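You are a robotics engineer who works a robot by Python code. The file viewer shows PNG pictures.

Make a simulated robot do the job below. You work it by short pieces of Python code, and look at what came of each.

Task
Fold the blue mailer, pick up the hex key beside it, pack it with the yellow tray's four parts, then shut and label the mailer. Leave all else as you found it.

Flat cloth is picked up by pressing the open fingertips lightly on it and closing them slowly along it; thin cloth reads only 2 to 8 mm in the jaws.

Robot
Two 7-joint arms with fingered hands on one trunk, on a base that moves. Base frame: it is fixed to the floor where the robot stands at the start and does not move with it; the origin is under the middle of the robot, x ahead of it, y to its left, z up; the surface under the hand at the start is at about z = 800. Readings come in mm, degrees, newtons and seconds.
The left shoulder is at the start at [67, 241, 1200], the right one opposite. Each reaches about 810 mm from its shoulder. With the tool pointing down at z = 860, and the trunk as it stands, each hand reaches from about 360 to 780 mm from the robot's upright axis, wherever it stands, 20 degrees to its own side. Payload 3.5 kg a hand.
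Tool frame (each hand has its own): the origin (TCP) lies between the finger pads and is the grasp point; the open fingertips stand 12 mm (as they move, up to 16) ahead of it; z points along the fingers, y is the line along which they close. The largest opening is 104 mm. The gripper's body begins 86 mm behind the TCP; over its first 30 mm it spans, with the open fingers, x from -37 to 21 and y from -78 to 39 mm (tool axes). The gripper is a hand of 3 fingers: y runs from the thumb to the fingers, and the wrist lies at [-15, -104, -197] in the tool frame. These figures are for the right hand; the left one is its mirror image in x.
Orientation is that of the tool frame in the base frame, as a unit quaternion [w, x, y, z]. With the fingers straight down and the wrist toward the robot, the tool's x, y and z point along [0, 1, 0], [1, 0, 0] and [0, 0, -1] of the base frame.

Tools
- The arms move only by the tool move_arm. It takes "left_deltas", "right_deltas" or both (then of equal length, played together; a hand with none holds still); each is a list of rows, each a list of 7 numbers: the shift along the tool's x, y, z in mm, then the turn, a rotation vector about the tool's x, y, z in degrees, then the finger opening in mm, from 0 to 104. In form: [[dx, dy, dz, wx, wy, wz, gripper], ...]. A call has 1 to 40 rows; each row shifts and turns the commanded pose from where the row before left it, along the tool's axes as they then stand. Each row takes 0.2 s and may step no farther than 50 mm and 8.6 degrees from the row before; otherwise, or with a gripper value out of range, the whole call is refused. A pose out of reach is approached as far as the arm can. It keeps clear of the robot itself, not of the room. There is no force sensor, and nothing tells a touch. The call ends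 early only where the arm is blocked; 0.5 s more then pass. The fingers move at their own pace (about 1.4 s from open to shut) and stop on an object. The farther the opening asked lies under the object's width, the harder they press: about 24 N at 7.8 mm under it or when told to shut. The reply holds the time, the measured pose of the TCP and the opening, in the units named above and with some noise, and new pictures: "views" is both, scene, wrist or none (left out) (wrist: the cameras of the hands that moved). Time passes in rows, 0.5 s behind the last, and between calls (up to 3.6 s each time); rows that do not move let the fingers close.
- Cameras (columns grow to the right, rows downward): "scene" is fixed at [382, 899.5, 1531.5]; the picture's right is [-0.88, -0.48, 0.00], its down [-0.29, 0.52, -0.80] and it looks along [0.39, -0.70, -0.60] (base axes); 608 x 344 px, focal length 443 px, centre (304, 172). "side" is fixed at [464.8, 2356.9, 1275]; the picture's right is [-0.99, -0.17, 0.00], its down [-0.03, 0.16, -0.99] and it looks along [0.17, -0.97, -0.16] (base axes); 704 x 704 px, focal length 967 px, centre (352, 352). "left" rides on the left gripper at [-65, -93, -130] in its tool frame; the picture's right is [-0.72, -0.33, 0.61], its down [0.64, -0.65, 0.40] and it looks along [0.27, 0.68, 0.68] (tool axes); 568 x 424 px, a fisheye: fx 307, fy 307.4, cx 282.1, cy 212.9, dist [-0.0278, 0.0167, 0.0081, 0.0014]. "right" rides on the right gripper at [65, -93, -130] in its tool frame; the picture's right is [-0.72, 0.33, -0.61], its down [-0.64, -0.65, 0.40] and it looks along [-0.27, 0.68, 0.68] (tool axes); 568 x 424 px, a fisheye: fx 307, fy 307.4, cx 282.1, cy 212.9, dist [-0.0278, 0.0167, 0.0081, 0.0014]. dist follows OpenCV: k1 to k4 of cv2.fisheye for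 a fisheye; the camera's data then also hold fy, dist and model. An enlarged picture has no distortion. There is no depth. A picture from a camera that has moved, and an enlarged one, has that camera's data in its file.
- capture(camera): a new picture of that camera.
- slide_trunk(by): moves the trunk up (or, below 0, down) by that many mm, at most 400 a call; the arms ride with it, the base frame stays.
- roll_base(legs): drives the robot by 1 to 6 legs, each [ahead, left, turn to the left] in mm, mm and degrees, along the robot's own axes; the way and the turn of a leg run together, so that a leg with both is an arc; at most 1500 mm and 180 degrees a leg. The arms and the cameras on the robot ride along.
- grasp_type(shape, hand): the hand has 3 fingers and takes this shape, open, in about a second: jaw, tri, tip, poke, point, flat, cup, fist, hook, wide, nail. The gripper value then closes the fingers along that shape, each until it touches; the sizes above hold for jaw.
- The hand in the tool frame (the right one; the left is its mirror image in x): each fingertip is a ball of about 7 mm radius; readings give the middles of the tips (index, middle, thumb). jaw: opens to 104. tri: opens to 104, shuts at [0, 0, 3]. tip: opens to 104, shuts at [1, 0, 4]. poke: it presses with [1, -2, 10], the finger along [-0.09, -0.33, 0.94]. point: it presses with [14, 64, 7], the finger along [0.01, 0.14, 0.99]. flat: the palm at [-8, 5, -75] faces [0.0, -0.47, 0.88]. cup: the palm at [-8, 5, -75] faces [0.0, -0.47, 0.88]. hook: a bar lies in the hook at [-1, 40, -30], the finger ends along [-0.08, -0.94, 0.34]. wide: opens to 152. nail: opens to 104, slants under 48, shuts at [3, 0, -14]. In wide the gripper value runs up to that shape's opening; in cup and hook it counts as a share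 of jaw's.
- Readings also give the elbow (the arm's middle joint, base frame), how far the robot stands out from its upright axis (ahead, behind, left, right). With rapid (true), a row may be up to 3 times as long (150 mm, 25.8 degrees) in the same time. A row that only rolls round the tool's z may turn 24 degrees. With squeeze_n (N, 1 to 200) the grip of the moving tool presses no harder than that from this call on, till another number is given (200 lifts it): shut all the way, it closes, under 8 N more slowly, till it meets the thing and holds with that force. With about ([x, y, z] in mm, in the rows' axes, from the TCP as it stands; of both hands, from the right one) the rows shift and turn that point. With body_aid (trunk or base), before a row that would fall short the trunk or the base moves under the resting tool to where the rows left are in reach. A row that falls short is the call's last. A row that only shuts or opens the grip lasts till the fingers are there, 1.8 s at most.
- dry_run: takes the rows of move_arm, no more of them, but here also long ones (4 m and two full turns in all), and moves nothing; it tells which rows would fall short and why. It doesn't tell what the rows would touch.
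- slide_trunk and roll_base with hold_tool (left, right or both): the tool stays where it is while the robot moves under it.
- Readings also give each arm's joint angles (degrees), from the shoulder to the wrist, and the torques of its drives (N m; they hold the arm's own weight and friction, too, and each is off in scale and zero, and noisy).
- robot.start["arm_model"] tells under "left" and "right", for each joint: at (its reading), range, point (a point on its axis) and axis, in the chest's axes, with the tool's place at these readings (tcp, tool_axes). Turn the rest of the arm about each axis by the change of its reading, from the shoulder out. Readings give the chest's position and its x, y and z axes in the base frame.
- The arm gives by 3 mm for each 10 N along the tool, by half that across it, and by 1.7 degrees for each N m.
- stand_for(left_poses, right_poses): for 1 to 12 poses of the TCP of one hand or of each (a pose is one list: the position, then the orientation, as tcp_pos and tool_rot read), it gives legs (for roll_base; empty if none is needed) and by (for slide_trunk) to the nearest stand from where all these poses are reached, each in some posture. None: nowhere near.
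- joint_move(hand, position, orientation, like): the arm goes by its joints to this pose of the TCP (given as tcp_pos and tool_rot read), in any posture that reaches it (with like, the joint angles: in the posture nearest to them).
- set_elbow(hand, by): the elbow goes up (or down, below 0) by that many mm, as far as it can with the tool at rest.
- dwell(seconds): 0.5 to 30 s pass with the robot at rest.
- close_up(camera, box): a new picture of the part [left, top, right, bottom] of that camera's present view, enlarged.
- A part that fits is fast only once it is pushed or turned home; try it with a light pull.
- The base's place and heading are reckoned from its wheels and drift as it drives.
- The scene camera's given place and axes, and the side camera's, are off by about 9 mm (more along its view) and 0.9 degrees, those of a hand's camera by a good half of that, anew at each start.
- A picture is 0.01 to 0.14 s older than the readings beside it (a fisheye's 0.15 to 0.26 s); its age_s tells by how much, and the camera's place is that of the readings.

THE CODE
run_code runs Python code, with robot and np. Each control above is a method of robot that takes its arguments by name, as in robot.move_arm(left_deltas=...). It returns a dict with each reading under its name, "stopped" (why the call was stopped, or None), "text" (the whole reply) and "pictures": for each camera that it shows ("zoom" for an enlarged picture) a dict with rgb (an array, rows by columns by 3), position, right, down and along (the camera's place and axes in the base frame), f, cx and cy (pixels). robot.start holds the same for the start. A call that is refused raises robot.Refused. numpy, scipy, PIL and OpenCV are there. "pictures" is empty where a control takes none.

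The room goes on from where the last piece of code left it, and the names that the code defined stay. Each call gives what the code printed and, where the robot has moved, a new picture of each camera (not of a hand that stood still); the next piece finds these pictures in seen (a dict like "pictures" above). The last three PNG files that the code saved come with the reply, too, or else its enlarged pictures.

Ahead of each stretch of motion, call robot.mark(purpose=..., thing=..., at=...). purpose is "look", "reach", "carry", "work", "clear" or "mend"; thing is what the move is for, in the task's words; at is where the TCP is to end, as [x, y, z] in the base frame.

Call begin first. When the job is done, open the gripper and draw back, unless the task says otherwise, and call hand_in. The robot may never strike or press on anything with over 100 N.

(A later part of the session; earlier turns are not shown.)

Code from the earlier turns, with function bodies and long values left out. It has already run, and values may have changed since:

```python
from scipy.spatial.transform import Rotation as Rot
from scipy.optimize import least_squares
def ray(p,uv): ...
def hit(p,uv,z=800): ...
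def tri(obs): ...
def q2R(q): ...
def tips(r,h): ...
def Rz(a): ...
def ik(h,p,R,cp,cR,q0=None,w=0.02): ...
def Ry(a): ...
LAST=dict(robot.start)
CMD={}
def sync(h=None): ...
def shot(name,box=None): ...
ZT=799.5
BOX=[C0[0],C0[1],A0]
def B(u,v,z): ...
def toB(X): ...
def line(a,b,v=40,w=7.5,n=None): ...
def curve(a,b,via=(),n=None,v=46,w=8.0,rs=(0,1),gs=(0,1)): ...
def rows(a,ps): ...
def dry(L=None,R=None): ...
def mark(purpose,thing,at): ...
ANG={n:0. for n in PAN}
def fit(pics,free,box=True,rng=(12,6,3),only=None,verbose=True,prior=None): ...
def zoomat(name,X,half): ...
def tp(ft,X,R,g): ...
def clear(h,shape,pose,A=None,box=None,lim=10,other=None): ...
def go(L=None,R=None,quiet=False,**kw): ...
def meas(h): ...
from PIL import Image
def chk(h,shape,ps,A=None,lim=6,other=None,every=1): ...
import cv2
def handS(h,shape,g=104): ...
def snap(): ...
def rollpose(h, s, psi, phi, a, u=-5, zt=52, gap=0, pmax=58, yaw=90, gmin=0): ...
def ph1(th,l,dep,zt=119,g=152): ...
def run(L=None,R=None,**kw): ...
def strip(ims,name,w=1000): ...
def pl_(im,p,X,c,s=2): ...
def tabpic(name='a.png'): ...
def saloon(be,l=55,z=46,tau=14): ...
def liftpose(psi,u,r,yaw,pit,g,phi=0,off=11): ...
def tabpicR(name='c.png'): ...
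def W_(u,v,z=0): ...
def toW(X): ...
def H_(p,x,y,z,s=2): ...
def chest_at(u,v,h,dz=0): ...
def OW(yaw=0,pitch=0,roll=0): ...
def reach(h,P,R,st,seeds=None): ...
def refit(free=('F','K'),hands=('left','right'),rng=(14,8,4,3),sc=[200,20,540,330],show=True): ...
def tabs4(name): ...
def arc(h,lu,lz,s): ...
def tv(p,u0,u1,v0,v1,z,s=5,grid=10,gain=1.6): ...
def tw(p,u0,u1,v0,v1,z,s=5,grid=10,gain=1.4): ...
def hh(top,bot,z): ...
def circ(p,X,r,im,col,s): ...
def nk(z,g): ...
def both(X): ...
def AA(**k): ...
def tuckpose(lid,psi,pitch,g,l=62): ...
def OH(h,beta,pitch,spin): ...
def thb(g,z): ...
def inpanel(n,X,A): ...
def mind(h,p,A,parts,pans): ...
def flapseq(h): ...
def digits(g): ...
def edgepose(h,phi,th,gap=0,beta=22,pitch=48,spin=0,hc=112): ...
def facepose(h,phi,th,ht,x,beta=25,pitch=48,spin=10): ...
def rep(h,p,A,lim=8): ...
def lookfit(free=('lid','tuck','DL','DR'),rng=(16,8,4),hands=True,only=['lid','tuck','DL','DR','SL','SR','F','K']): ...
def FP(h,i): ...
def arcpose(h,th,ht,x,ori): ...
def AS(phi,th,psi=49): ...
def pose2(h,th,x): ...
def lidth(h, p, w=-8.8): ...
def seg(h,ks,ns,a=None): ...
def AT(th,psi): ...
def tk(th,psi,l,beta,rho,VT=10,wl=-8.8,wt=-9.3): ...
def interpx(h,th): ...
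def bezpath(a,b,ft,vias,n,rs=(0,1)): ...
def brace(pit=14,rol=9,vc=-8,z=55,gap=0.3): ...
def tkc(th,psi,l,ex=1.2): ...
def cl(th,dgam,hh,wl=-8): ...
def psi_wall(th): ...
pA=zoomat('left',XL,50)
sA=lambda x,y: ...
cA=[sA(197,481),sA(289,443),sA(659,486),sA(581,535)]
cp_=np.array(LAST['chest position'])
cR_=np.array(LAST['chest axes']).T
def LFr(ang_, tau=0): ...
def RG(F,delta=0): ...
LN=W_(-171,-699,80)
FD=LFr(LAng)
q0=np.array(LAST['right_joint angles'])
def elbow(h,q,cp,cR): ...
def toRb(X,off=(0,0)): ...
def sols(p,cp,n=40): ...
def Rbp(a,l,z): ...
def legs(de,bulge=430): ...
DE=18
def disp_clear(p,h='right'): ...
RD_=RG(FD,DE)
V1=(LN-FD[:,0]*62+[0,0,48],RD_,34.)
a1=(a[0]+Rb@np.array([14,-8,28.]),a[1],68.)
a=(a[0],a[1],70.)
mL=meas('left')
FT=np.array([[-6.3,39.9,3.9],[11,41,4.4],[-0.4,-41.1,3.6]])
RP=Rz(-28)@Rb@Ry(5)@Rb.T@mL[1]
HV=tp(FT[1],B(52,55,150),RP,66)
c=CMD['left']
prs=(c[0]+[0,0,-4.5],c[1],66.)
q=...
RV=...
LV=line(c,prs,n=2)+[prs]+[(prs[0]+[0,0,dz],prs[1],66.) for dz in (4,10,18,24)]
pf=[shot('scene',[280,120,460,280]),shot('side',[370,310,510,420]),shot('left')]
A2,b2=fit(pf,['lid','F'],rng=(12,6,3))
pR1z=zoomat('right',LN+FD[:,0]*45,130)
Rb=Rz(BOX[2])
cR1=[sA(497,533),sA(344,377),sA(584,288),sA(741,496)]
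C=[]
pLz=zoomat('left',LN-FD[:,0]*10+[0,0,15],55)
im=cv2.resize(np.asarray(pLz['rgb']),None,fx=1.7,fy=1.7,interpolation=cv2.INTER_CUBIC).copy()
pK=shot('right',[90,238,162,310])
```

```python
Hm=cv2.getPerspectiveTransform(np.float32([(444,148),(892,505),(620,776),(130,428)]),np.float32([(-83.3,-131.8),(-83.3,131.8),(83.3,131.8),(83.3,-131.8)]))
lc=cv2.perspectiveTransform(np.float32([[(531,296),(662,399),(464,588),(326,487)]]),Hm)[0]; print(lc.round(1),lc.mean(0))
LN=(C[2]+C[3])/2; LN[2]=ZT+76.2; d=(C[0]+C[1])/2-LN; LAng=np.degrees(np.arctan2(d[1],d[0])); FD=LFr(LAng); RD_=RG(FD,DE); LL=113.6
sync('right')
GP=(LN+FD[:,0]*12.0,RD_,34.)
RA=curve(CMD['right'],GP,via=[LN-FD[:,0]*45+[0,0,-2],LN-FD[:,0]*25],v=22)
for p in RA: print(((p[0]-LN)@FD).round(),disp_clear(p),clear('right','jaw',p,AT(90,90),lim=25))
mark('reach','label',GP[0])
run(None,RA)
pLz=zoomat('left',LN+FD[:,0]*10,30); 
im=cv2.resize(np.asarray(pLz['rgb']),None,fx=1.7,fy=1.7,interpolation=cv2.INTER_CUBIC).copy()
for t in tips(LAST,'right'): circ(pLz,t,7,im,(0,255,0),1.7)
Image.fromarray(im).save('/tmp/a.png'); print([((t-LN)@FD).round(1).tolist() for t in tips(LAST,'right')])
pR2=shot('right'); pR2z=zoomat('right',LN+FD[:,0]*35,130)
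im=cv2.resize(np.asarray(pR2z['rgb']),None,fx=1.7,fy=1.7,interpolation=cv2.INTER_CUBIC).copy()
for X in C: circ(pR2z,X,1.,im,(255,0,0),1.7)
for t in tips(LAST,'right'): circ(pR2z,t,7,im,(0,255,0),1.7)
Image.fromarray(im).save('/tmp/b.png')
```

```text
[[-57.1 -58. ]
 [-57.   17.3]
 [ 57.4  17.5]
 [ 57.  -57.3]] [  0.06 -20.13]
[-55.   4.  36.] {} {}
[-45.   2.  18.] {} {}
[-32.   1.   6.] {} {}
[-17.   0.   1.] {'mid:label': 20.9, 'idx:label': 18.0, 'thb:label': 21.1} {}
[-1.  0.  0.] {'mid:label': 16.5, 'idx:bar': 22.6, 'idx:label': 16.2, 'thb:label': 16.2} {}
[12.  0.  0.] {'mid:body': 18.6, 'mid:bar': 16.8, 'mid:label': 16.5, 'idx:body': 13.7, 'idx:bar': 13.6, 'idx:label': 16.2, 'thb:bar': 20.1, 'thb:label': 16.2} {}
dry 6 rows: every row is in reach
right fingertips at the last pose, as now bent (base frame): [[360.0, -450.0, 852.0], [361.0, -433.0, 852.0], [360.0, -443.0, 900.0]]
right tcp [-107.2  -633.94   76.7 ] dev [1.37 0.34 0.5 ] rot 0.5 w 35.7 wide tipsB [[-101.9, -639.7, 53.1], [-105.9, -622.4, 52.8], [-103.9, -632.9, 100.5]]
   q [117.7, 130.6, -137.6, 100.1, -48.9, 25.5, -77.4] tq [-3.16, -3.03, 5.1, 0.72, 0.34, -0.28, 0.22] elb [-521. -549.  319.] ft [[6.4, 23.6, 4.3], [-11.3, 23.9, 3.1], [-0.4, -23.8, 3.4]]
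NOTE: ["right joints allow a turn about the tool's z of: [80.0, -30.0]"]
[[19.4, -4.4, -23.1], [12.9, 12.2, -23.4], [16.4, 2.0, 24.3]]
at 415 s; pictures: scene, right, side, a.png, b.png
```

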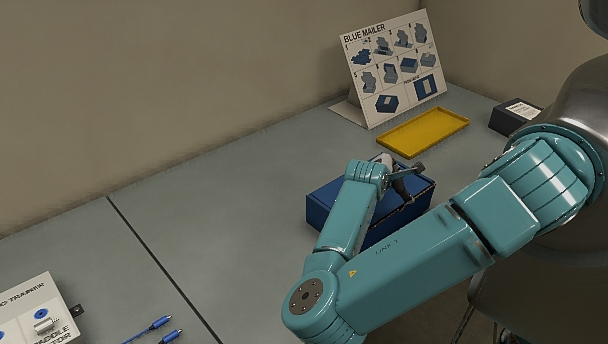

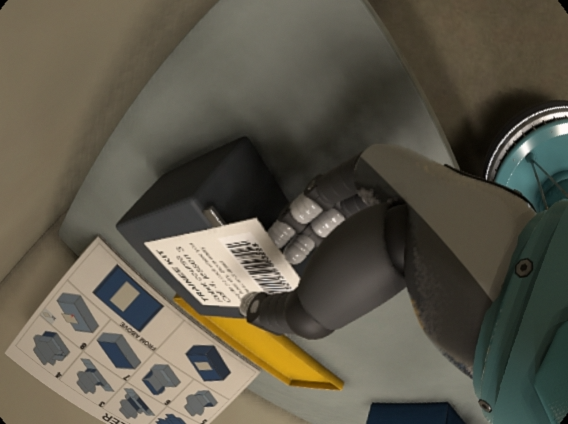

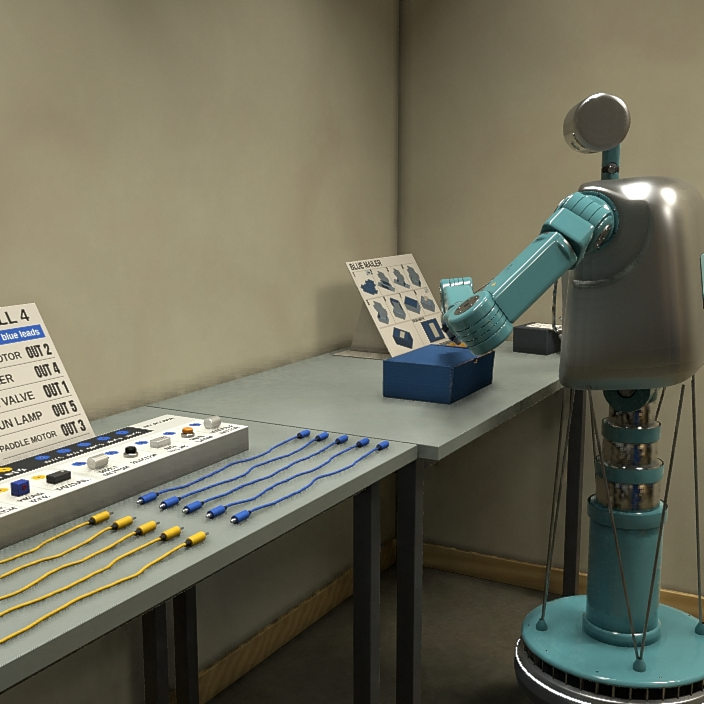

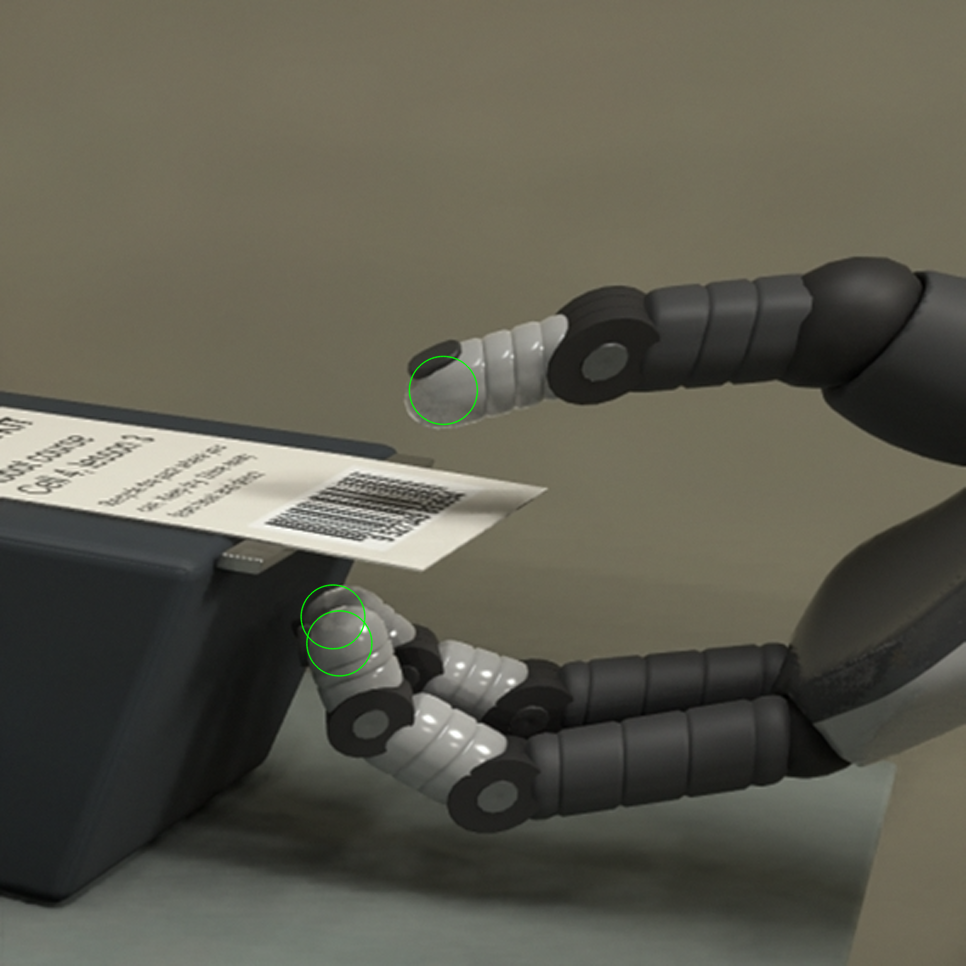

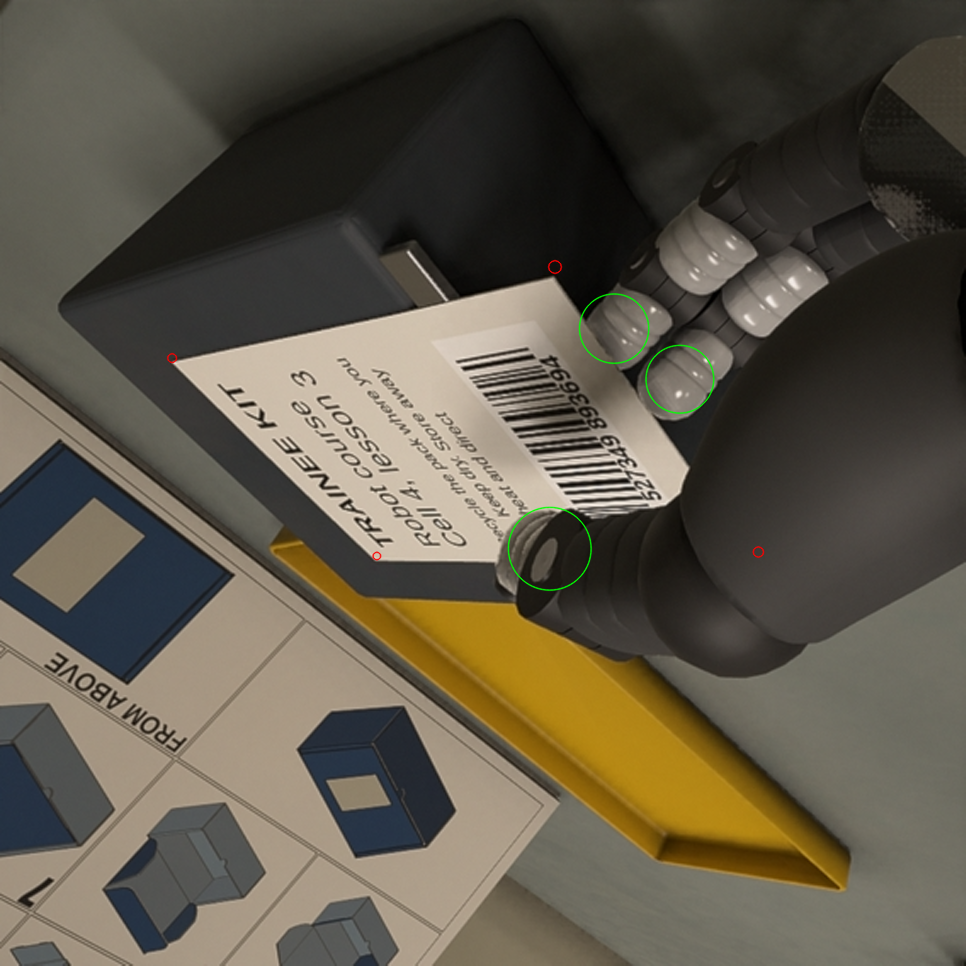

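```python
cR2={2:sA(554,277),1:sA(174,361),0:sA(373,561)}
hs=[]
for i,c_ in cR2.items():
    X,e=tri([(pR1z,cR1[i]),(pR2z,c_)]); print(i,((X-LN)@FD).round(1),np.round(e,1))
    X,e=tri([(pA,cA[i]),(pR2z,c_)]); print('  ',((X-LN)@FD).round(1),np.round(e,1)); hs.append(((X-LN)@FD)[2])
# relative height in the left camera
nl_,nr_=sA(421,570),sA(547,488)
for c_,Xc in ((nl_,C[3]),(nr_,C[2])):
    d=ray(pLz,c_); o=np.array(pLz['position']); t=((Xc-o)[:2]@d[:2])/(d[:2]@d[:2]); print('left cam',((o+t*d-LN)@FD).round(1))
```

```text
2 [ -1.5 -37.3   0.9] [1.8 1.8]
   [  0.5 -36.4   2.1] [0.6 0.6]
1 [100.6 -40.3   6.2] [0.7 0.7]
   [113.7 -36.8   1.8] [0.9 0.9]
0 [107.6  34.1   3.6] [1.6 1.6]
   [114.5  37.7   2.4] [0.3 0.3]
left cam [-0.  37.5 -0.3]
left cam [ -1.  -37.7   0.1]
at 415 s; pictures: none, as the robot has not moved
```

```python
c=CMD['right']
mark('reach','label',c[0])
go(None,[(c[0],c[1],0.)]*4,squeeze_n=14)
def labview(n=30):
    X=np.array(LAST['right_tcp_pos'])
    pLz=zoomat('left',X+FD[:,0]*20,n); im=cv2.resize(np.asarray(pLz['rgb']),None,fx=1.7,fy=1.7,interpolation=cv2.INTER_CUBIC).copy()
    Image.fromarray(im).save('/tmp/a.png')
    pR=zoomat('right',X+q2R(LAST['right_tool_rot'])@np.array([0,0,30.]),130)
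    im=cv2.resize(np.asarray(pR['rgb']),None,fx=1.7,fy=1.7,interpolation=cv2.INTER_CUBIC).copy(); Image.fromarray(im).save('/tmp/b.png')
    return pLz,pR
pl3,pr3=labview(); print([((t-LN)@FD).round(1).tolist() for t in tips(LAST,'right')])
```

```text
right tcp [-107.14 -633.81   76.3 ] dev [1.44 0.46 0.1 ] rot 0.4 w 0.5 wide tipsB [[-103.1, -638.2, 72.7], [-106.4, -622.4, 72.0], [-105.0, -633.3, 81.8]]
   q [117.9, 130.5, -137.5, 99.7, -48.8, 26.2, -77.8] tq [-2.67, -3.13, 5.67, 0.71, 0.5, -0.32, 0.12] elb [-524. -547.  320.] ft [[5.0, 3.6, 3.2], [-11.1, 4.3, 2.7], [-0.1, -5.5, 2.2]]
NOTE: ["right joints allow a turn about the tool's z of: [80.0, -30.0]"]
[[18.0, -3.1, -3.5], [12.4, 12.0, -4.2], [15.4, 1.5, 5.6]]
at 418 s; pictures: scene, right, side, a.png, b.png
```

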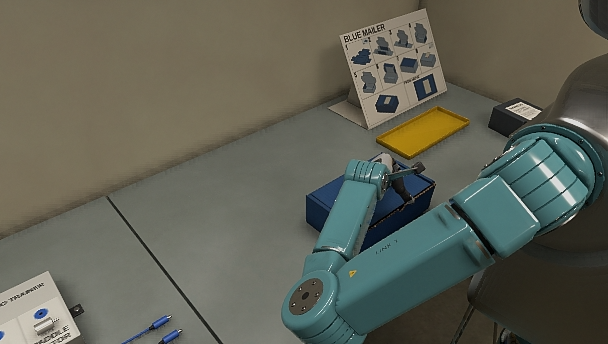

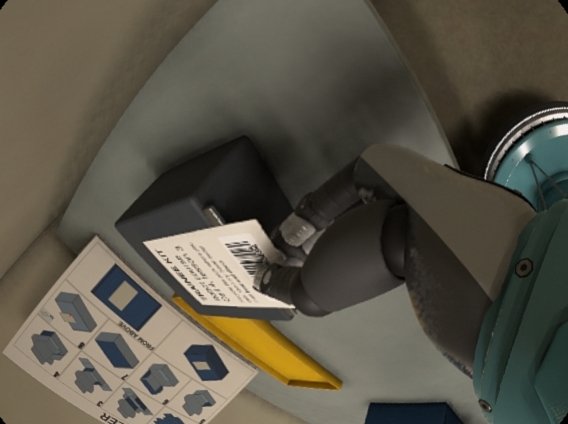

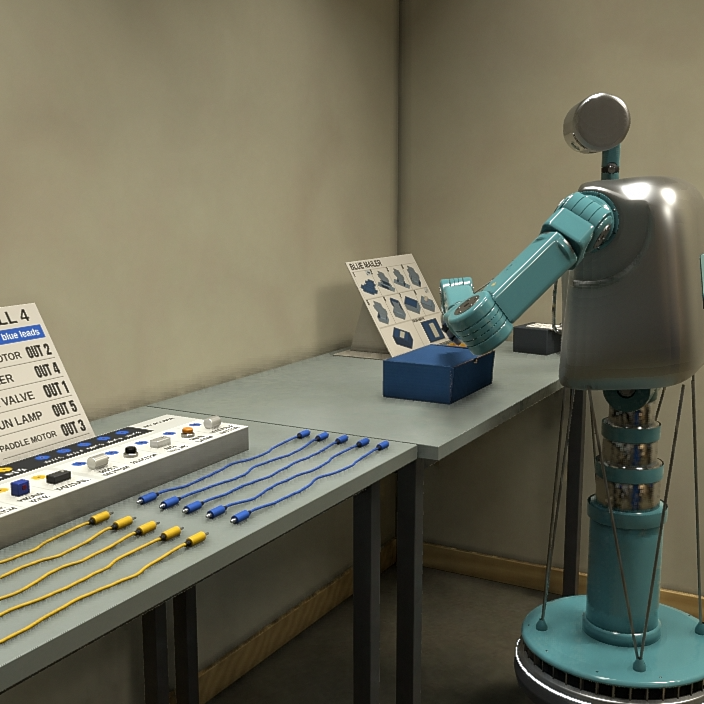

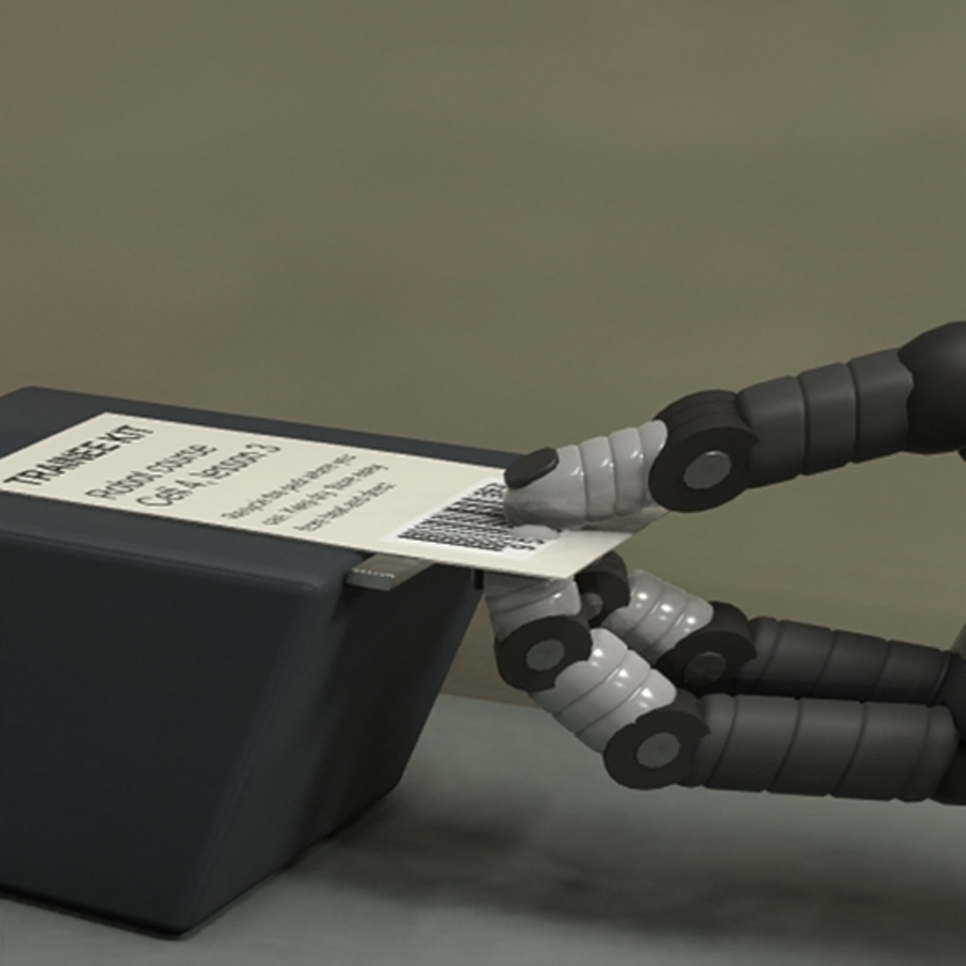

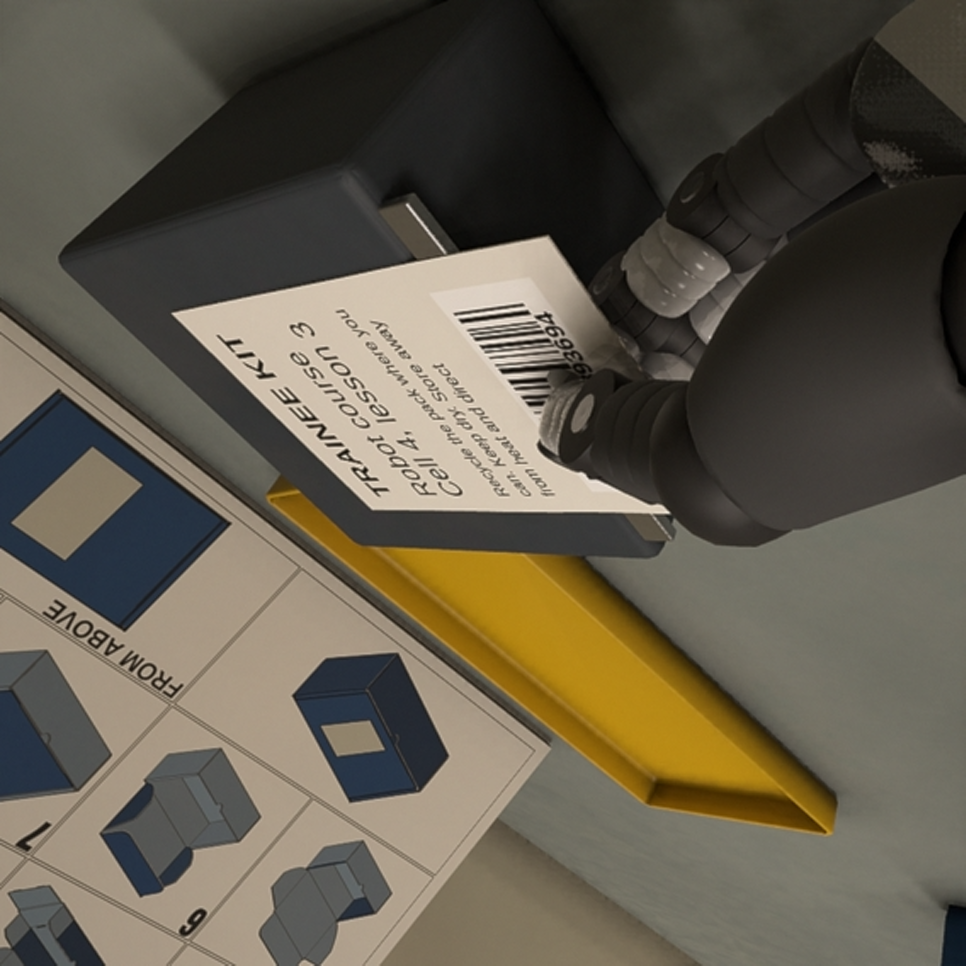

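```python
c=CMD['right']
RL=[(c[0]+FD@np.array([da,0,dz]),c[1],0.) for da,dz in [(-1.5,1.5),(-4,5),(-8,11),(-13,20),(-18,32)]]
mark('carry','label',RL[-1][0])
run(None,RL)
pl4,pr4=labview(40); print([((t-LN)@FD).round(1).tolist() for t in tips(LAST,'right')])
```

```text
dry 5 rows: every row is in reach
right fingertips at the last pose, as now bent (base frame): [[343.0, -440.0, 904.0], [345.0, -424.0, 904.0], [343.0, -435.0, 914.0]]
right tcp [-123.78 -630.75  106.9 ] dev [ 2.61  0.92 -1.3 ] rot 0.3 w 0.0 wide tipsB [[-118.7, -635.6, 101.5], [-123.0, -619.4, 102.6], [-120.6, -629.6, 113.8]]
   q [110.0, 133.3, -129.6, 105.5, -48.8, 27.3, -75.3] tq [-3.48, -0.79, 5.09, 0.46, 0.41, -0.13, 0.08] elb [-541. -541.  343.] ft [[5.6, 5.4, 4.2], [-11.1, 4.3, 2.7], [-0.6, -6.9, 3.3]]
NOTE: ["right joints allow a turn about the tool's z of: [110.0, -60.0]"]
[[2.2, -2.7, 25.3], [-4.5, 12.7, 26.4], [-0.6, 2.9, 37.6]]
at 419 s; pictures: scene, right, side, a.png, b.png
```

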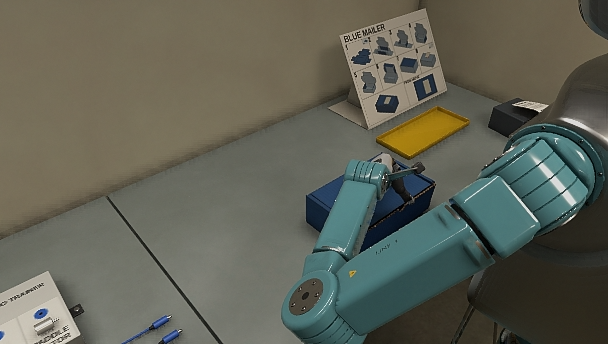

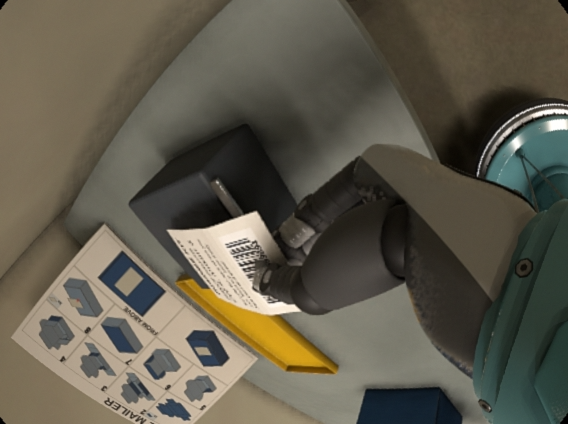

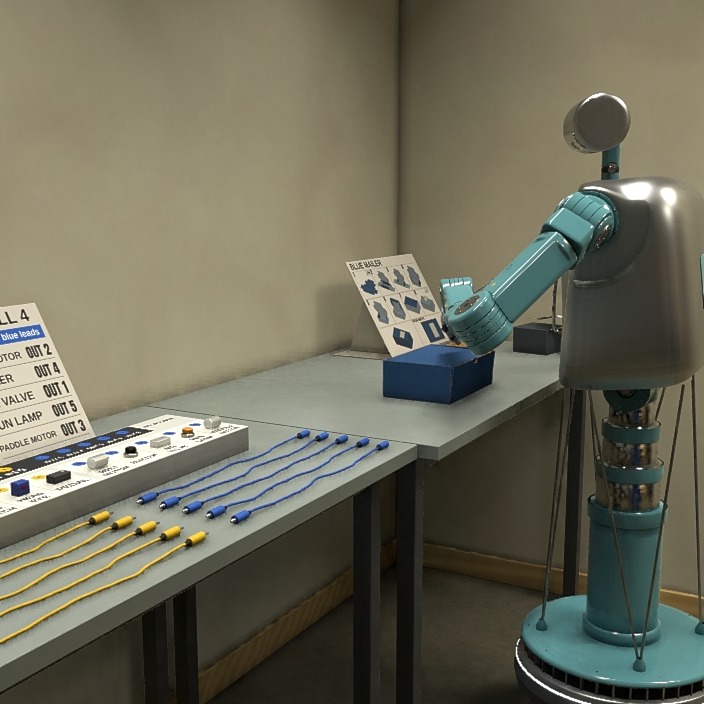

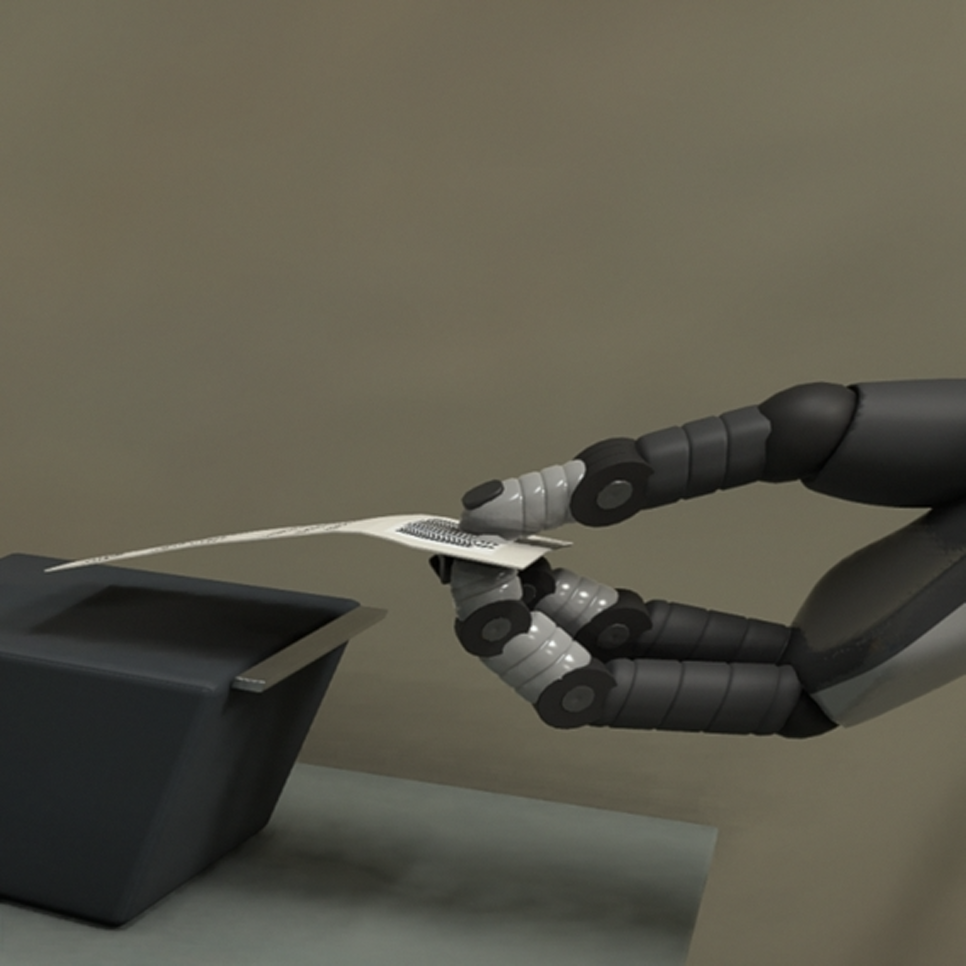

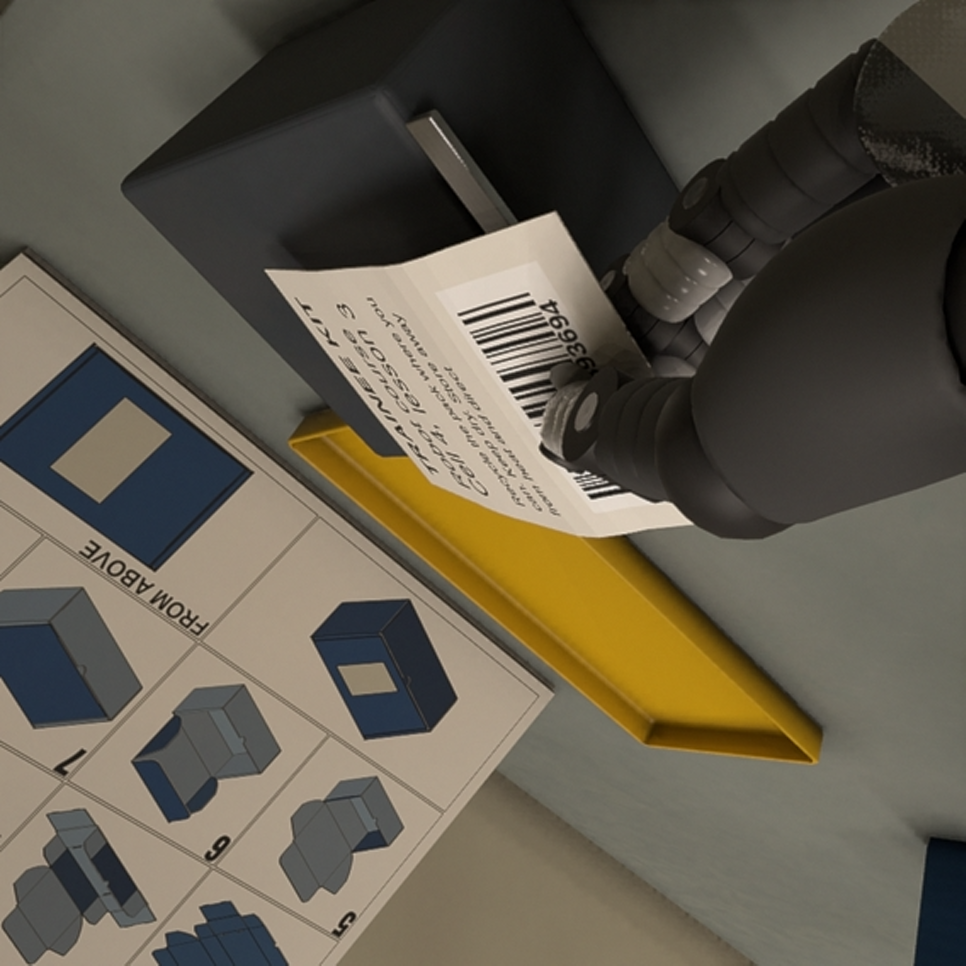

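```python
mR=meas('right'); F0=FD.copy()
def inH(X,m=None):
    m=m or mR; G=m[1]@RG(np.eye(3),DE).T   # label-aligned hand frame
    return (X-m[0])@G
for nm,l_,r_ in [('kinkL',(358,532),(583,536)),('kinkR',(398,515),(400,263)),('nearR',(573,545),(556,212))]:
    X,e=tri([(pl4,sA(*l_)),(pr4,sA(*r_))]); print(nm,inH(X).round(1),np.round(e,1))
def onplane(p,uv,b,m=None):
    m=m or mR; G=m[1]@RG(np.eye(3),DE).T; o=(np.array(p['position'])-m[0])@G; d=ray(p,uv)@G; t=(b-o[1])/d[1]; return o+t*d
print('farL',onplane(pl4,sA(45,571),37.5).round(1),'nearL',onplane(pl4,sA(529,569),37.5).round(1),'kinkL',onplane(pl4,sA(358,532),37.5).round(1))
print('farR',onplane(pr4,sA(266,270),-37.5).round(1),'nearR',onplane(pr4,sA(556,212),-37.5).round(1),'kinkR',onplane(pr4,sA(400,263),-37.5).round(1))
p5=zoomat('left',mR[0]+FD[:,0]*50,25); Image.fromarray(cv2.resize(np.asarray(p5['rgb']),None,fx=1.7,fy=1.7,interpolation=cv2.INTER_CUBIC)).save('/tmp/a.png')
p6=zoomat('scene',mR[0]+FD[:,0]*60,35); Image.fromarray(cv2.resize(np.asarray(p6['rgb']),None,fx=1.7,fy=1.7,interpolation=cv2.INTER_CUBIC)).save('/tmp/b.png')
```

```text
kinkL [25.  35.4  7.4] [1.5 1.5]
kinkR [ 30.8 -35.2  -3.2] [1. 1.]
nearR [-11.  -37.8  -5.2] [0.7 0.7]
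farL [ 97.6  37.5 -13.4] nearL [-15.9  37.5   2.7] kinkL [23.7 37.5  6.6]
farR [ 77.2 -37.5  -9.6] nearR [-10.  -37.5  -5.2] kinkR [ 25.5 -37.5  -0.5]
at 419 s; pictures: a.png, b.png
```

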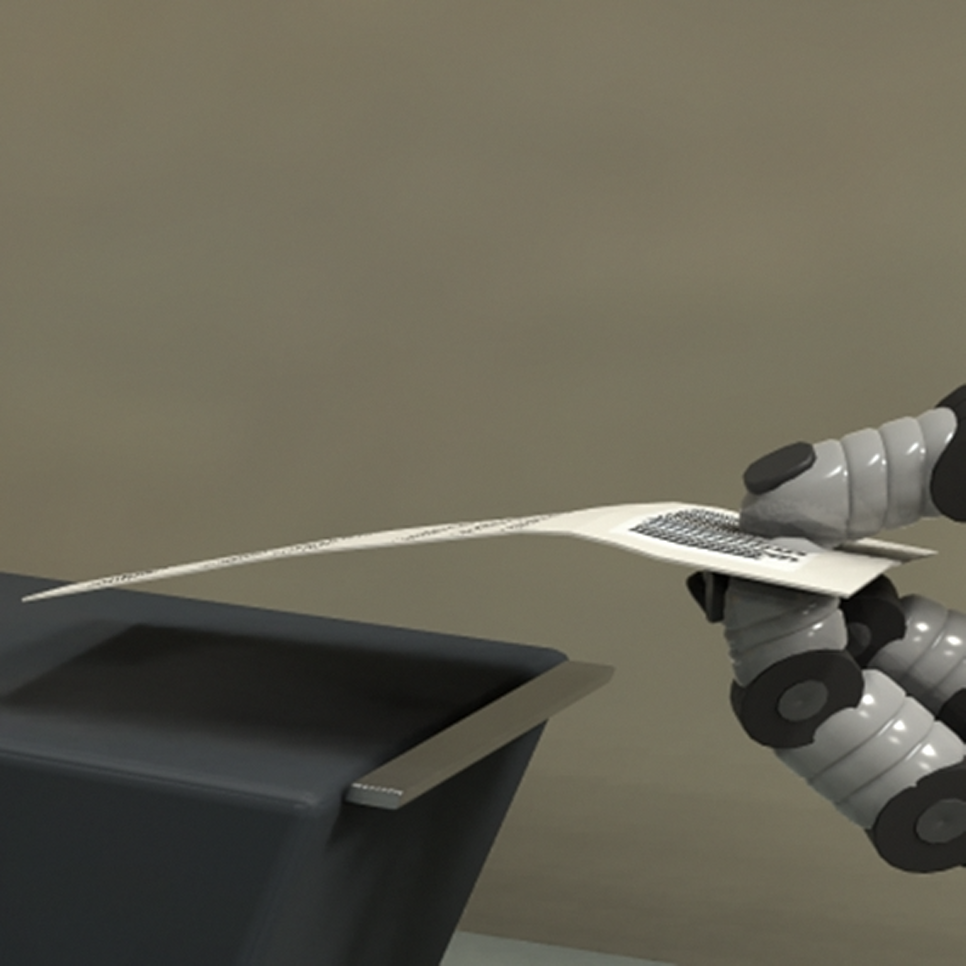

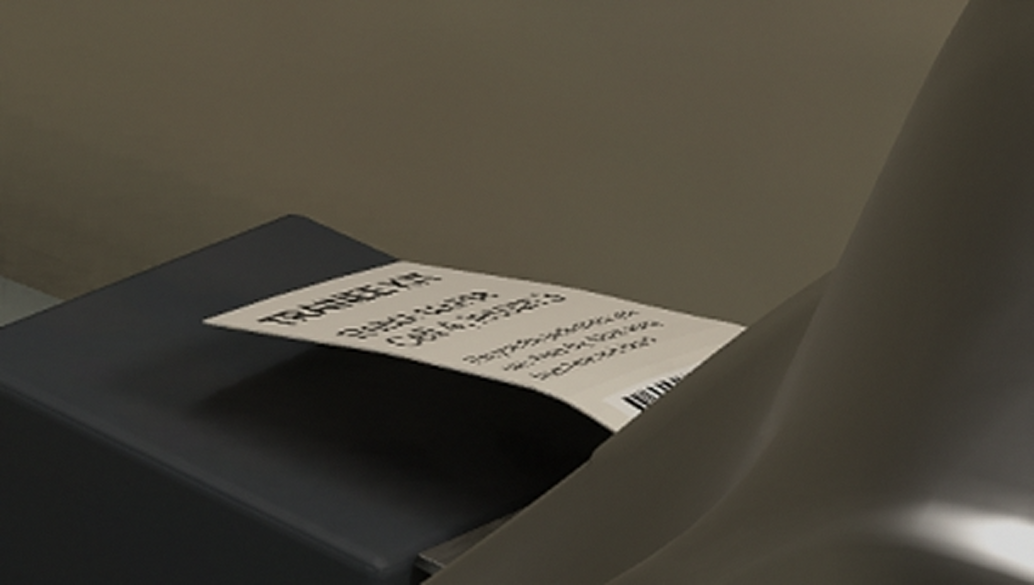

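```python
LL=114.; SEG=LL/3
def labpts(x,s,b):
    # x: near-edge middle (3), rotvec (3, deg), two hinge droops (deg); hand frame
    R=Rot.from_rotvec(np.radians(x[3:6])).as_matrix(); a=np.radians([0,x[6],x[6]+x[7]]); p=np.zeros(3)
    for k in range(3):
        d=np.clip(s-k*SEG,0,SEG); p=p+d*np.array([np.cos(a[k]),0,-np.sin(a[k])])
    return x[:3]+R@(p+[0,b,0])
GH=RG(np.eye(3),DE).T
def labw(x,s,b,m): return m[0]+m[1]@GH@labpts(x,s,b)
NM={'nL':(0,37.5),'nR':(0,-37.5),'kL':(SEG,37.5),'kR':(SEG,-37.5),'mL':(2*SEG,37.5),'mR':(2*SEG,-37.5),'fL':(LL,37.5),'fR':(LL,-37.5)}
def labfit(obs,m,x0,sig):
    def f(y):
        r=[]
        for j,(p,d) in enumerate(obs):
            o=np.array(p['position'])+y[8+3*j:11+3*j]
            for k,uv in d.items():
                r+=list(np.cross(ray(p,sA(*uv)),labw(y[:8],*NM[k],m)-o)*(0.3 if k[0] in 'km' else 1))
            r+=list(y[8+3*j:11+3*j]/sig[j]*0.7)
        r+=[(y[7]-y[6]/4)*0.2]
        return r
    s=least_squares(f,np.r_[x0,np.zeros(3*len(obs))]); print('lab',s.x[:8].round(1),'off',s.x[8:].round(1),'res',np.abs(s.fun).max().round(2)); return s.x[:8]
obs=[(pr4,{'fR':(266,270),'nR':(556,212),'kR':(400,263),'kL':(583,536)}),(p5,{'fL':(22,600),'nL':(848,598),'nR':(936,552),'kL':(570,534),'kR':(672,502)}),(p6,{'fL':(203,321),'fR':(400,261),'kL':(558,393)})]
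XH=labfit(obs,mR,np.array([-13,0,-1,6,-6,4,19,5.]),[1,2.5,6])
for k in NM: print(k,labpts(XH,*NM[k]).round(1))
print('DIP',onplane(p5,sA(800,702),19).round(1),'PIP',onplane(p5,sA(940,822),13).round(1),'nail',onplane(p5,sA(692,582),13).round(1),'MCP',onplane(pl4,sA(810,705),-5).round(1))
print([inH(t).round(1) for t in tips(LAST,'right')]); print([ (GH.T@(q*[-1,1,1])).round() for q in digits(0)['mid']])
```

```text
lab [-10.6   0.8  -2.8   6.8  -6.5   2.2  19.2   5.4] off [-0.4 -0.1  0.3  2.7  0.3 -1.5  0.4  1.8 -3.2] res 1.15
nL [-12.3  38.    1.5]
nR [ -8.9 -36.4  -7.2]
kL [25.5 39.2  5.9]
kR [ 28.8 -35.2  -2.8]
mL [62.5 41.8 -2.4]
mR [ 65.8 -32.6 -11.1]
fL [ 98.5  44.8 -14. ]
fR [101.9 -29.6 -22.7]
DIP [-12.   19.  -16.7] PIP [-35.2  13.  -32.1] nail [ 9.5 13.  -3.1] MCP [-79.1  -5.  -29.5]
[array([ 5.7, -4. , -5.4]), array([-0.9, 11.4, -4.3]), array([3. , 1.6, 6.9])]
[array([-77., -13., -31.]), array([-32.,   1., -33.]), array([ -9.,   9., -19.]), array([ 0., 12., -7.])]
at 419 s; pictures: none, as the robot has not moved
```

```python
from scipy.optimize import fsolve
KL=3.83
def shape(a1,N=0.):
    def f(a):
        c2,c3=np.cos(np.radians(a)); return [57*c2+19*c3-N*38*(c2+c3)-KL*(a[0]-a1),19*c3-N*38*c3-KL*(a[1]-a[0])]
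    a=fsolve(f,[a1+10,a1+12]); return np.r_[a1,a]
VL=-20.1; ZL=86.2
def laypose(a1,N,up=0,XH_=None,du=0,dv=0,dyaw=0):
    x=XH if XH_ is None else XH_
    a=np.radians(shape(a1,N)); F=LFr(BOX[2]+dyaw,a1); Rz_=Rz(BOX[2]+dyaw)
    near=B(57+du,VL+dv,ZL+up)+Rz_@np.array([-SEG*np.cos(a).sum(),0,SEG*np.sin(a).sum()])
    G=F@Rot.from_rotvec(np.radians(x[3:6])).as_matrix().T
    return (near-G@x[:3],G@GH.T,0.)
KN=[((-10,17,-17),8.5),((-35,13,-32),9.5),((-25,-8,-22),9),((-45,-8,-27),9.5),((-79,-5,-30),13)]
def knuck(p): return [round(toB(p[0]+p[1]@GH@np.array(k,float))[2]-r-85.5,1) for k,r in KN]
for a1,N in [(12,0),(14,.4),(17,.8),(20,1.1),(23,1.4),(26,1.7),(28,1.9),(28,2.1)]:
    p=laypose(a1,N); print(a1,N,shape(a1,N).round(1),toB(p[0]).round(1),knuck(p))
HR=laypose(12,0,up=24)
sync('right'); CMD['right']=(CMD['right'][0],CMD['right'][1],0.)
RC=curve(CMD['right'],HR,via=[Rbp(320,-560,990),Rbp(530,-330,1010),Rbp(430,-60,985)],v=46,w=6,rs=(0.1,0.95))
sync('left'); mL=meas('left'); RP=Rz(-28)@Rb@Ry(5)@Rb.T@mL[1]; HV=tp(FT[1],B(50,50,140),RP,66)
LC2=curve(CMD['left'],HV,via=[CMD['left'][0]+[0,0,25]],v=22,w=5)
q=LAST['right_joint angles']
for i,p in enumerate(RC):
    q,e=ik('right',p[0],p[1],cp_,cR_,q); far=labw(XH,LL,-37.5,p)
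    if i%2==0 or i==len(RC)-1: print(i,toRb(p[0]).round(),'far',toB(far).round(),q.round(),round(e,1),disp_clear(p),clear('right','jaw',p,AT(90,90),lim=15,other=('left','jaw',LC2[min(i,len(LC2)-1)])))
chk('left','jaw',LC2,AT(90,90),lim=10)
dry(LC2,RC);
```

```text
12 0 [12.  29.1 33.3] [-34.2 -21.  132.9] [np.float64(23.9), np.float64(17.2), np.float64(26.5), np.float64(27.6), np.float64(31.6)]
14 0.4 [14.  24.8 25.7] [-37.7 -21.  126.9] [np.float64(18.4), np.float64(12.7), np.float64(21.6), np.float64(23.4), np.float64(28.5)]
17 0.8 [17.  20.7 17.8] [-40.2 -21.  120.9] [np.float64(13.2), np.float64(9.0), np.float64(17.2), np.float64(20.1), np.float64(26.9)]
20 1.1 [20.  18.  12.1] [-41.3 -21.  116.8] [np.float64(10.1), np.float64(7.3), np.float64(14.9), np.float64(18.8), np.float64(27.3)]
23 1.4 [23.  15.1  6.2] [-41.8 -21.  112.4] [np.float64(6.5), np.float64(5.3), np.float64(12.1), np.float64(17.1), np.float64(27.3)]
26 1.7 [26.  12.2  0.2] [-41.8 -21.  107.8] [np.float64(2.9), np.float64(3.2), np.float64(9.3), np.float64(15.3), np.float64(27.0)]
28 1.9 [28.  10.2 -3.6] [-41.5 -21.  104.8] [np.float64(0.5), np.float64(1.8), np.float64(7.4), np.float64(14.1), np.float64(26.9)]
28 2.1 [28.   6.4 -9.3] [-41.5 -21.   98.6] [np.float64(-5.7), np.float64(-4.4), np.float64(1.2), np.float64(7.9), np.float64(20.7)]
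0 [ 305. -567.  915.] far [ -24. -672.   93.] [ 108.  133. -128.  107.  -49.   27.  -74.] 0.0 {'mid:label': 15.1, 'idx:label': 18.2} {}
2 [ 318. -553.  936.] far [ -11. -658.  112.] [ 101.  131. -123.  112.  -50.   23.  -67.] 0.0 {} {}
4 [ 343. -522.  956.] far [  13. -626.  129.] [  85.  124. -113.  120.  -54.   13.  -55.] 0.0 {} {}
6 [ 375. -469.  972.] far [  44. -572.  143.] [ 46. 118. -84. 130. -45.  -6. -51.] 0.0 {} {}
8 [ 406. -397.  984.] far [  74. -499.  152.] [ 10. 120. -49. 140. -20. -22. -62.] 0.0 {} {}
10 [ 430. -312.  989.] far [  96. -412.  154.] [-13. 118. -14. 142.  11. -30. -81.] 17.2 {} {}
12 [ 441. -221.  988.] far [ 105. -321.  150.] [-46. 127.  31. 142.  34. -49. -85.] 26.4 {} {}
14 [ 438. -136.  983.] far [ 101. -235.  143.] [-64. 145.  53. 142.  39. -70. -72.] 11.6 {} {}
16 [427. -63. 976.] far [  87. -161.  132.] [-64. 145.  57. 142.  42. -61. -76.] 38.4 {} {}
18 [413.  -8. 967.] far [  72. -106.  121.] [-64. 145.  59. 140.  47. -52. -81.] 72.9 {} {}
20 [402.  28. 960.] far [ 59. -69. 110.] [-64. 145.  60. 139.  50. -46. -84.] 97.3 {} {}
21 [398.  40. 956.] far [ 55. -58. 107.] [-64. 145.  59. 139.  50. -45. -85.] 106.2 {} {}
dry 22 rows: right hand would fall short: row 11, 12, 13, 14, 15, 16, 17, 18, 19, 20, 21, 22 (row 11: joint 4 at its end (1 is at the shoulder); short by 40.0 mm and 1.0 degrees; another posture of the arm reaches the last pose; with body_aid the robot looks for a place from which the rows are in reach)
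left fingertips at the last pose, as now bent (base frame): [[711.0, 153.0, 951.0], [725.0, 154.0, 939.0], [697.0, 232.0, 945.0]]
right fingertips at the last pose, as now bent (base frame): [[624.0, 109.0, 949.0], [624.0, 125.0, 950.0], [627.0, 114.0, 960.0]]
at 419 s; pictures: scene, side
```

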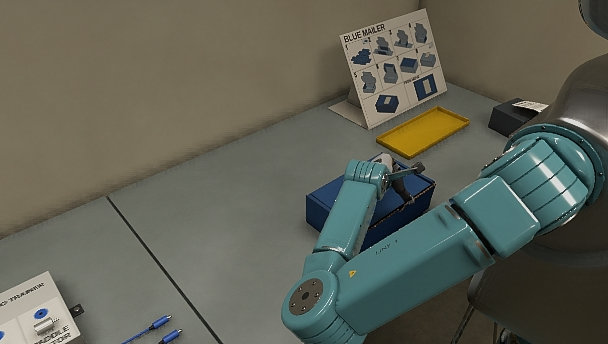

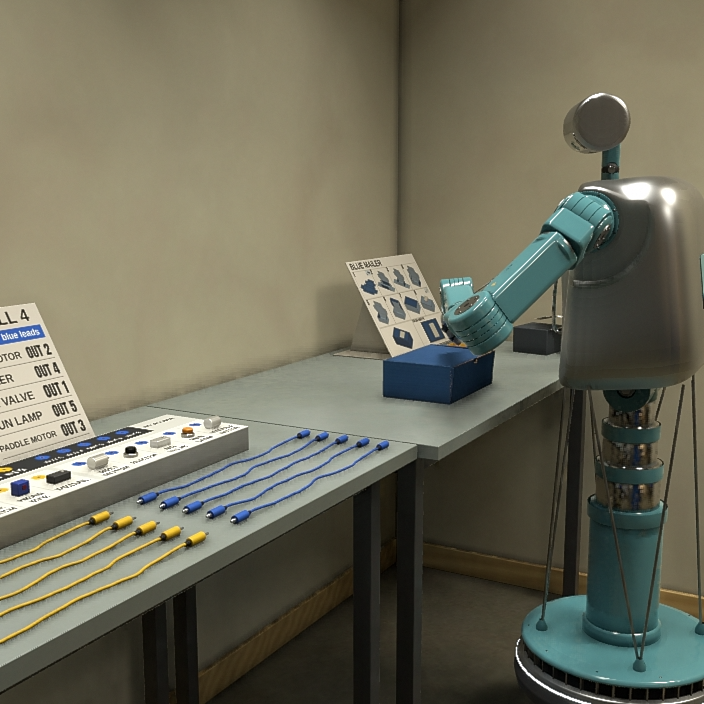

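```python
RC=curve(CMD['right'],HR,via=[Rbp(340,-600,980),Rbp(720,-400,975),Rbp(480,-30,985)],v=48,w=6,rs=(0.1,0.95))
q=LAST['right_joint angles']
for i,p in enumerate(RC):
    q,e=ik('right',p[0],p[1],cp_,cR_,q); far=labw(XH,LL,-37.5,p)
    if i%2==0 or i==len(RC)-1: print(i,toRb(p[0]).round(),'far',toB(far).round(),q.round(),round(e,1),disp_clear(p),clear('right','jaw',p,AT(90,90),lim=15,other=('left','jaw',LC2[min(i,len(LC2)-1)])))
LAY=[laypose(a1,N) for a1,N in [(12,0),(14,.4),(17,.8),(20,1.1),(23.5,1.4),(26,1.6)]]
r=robot.dry_run(right_deltas=rows(CMD['right'],RC+LAY+[(LAY[-1][0]-LAY[-1][1][:,2]*50,LAY[-1][1],10.)])); print(r['text'][:400])
```

```text
0 [ 307. -571.  914.] far [ -22. -677.   91.] [ 109.  133. -128.  106.  -49.   27.  -74.] 0.0 {'mid:label': 12.2, 'idx:label': 15.2} {}
2 [ 329. -569.  929.] far [  -0. -674.  106.] [ 105.  128. -125.  107.  -49.   25.  -69.] 0.0 {'mid:label': 14.0, 'idx:label': 20.6} {}
4 [ 367. -553.  944.] far [  37. -657.  118.] [  95.  120. -118.  110.  -53.   18.  -57.] 0.0 {} {}
6 [ 417. -517.  956.] far [  86. -620.  128.] [ 64. 110. -93. 115. -65.   6. -33.] 0.1 {} {}
8 [ 467. -460.  965.] far [ 136. -561.  134.] [  81.  102.  -99.  119. -119.   21.   23.] 0.0 {} {}
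10 [ 506. -384.  971.] far [ 173. -484.  138.] [  84.   89.  -97.  124. -133.   35.   44.] 0.0 {} {}
12 [ 525. -295.  975.] far [ 191. -394.  138.] [  84.   75.  -95.  128. -140.   51.   58.] 0.0 {} {}
14 [ 521. -203.  975.] far [ 185. -301.  136.] [  85.   59.  -94.  130. -143.   66.   70.] 0.0 {} {}
16 [ 498. -117.  973.] far [ 160. -215.  132.] [  84.   42.  -93.  131. -144.   80.   80.] 0.0 {} {}
18 [465. -47. 970.] far [ 125. -145.  126.] [  83.   27.  -93.  129. -143.   90.   87.] 0.0 {} {}
20 [432.   2. 965.] far [ 91. -95. 118.] [  82.   15.  -94.  127. -142.   97.   93.] 0.0 {} {}
22 [407.  32. 959.] far [ 64. -66. 110.] [  80.    8.  -94.  125. -141.  100.   95.] 0.0 {} {}
23 [398.  40. 956.] far [ 55. -58. 107.] [  80.    6.  -94.  124. -141.  101.   97.] 0.0 {} {}
every row is in reach
right fingertips at the last pose, as now bent (base frame): [[574.0, 112.0, 930.0], [574.0, 128.0, 932.0], [579.0, 116.0, 940.0]]
at 419 s; pictures: scene, side
```

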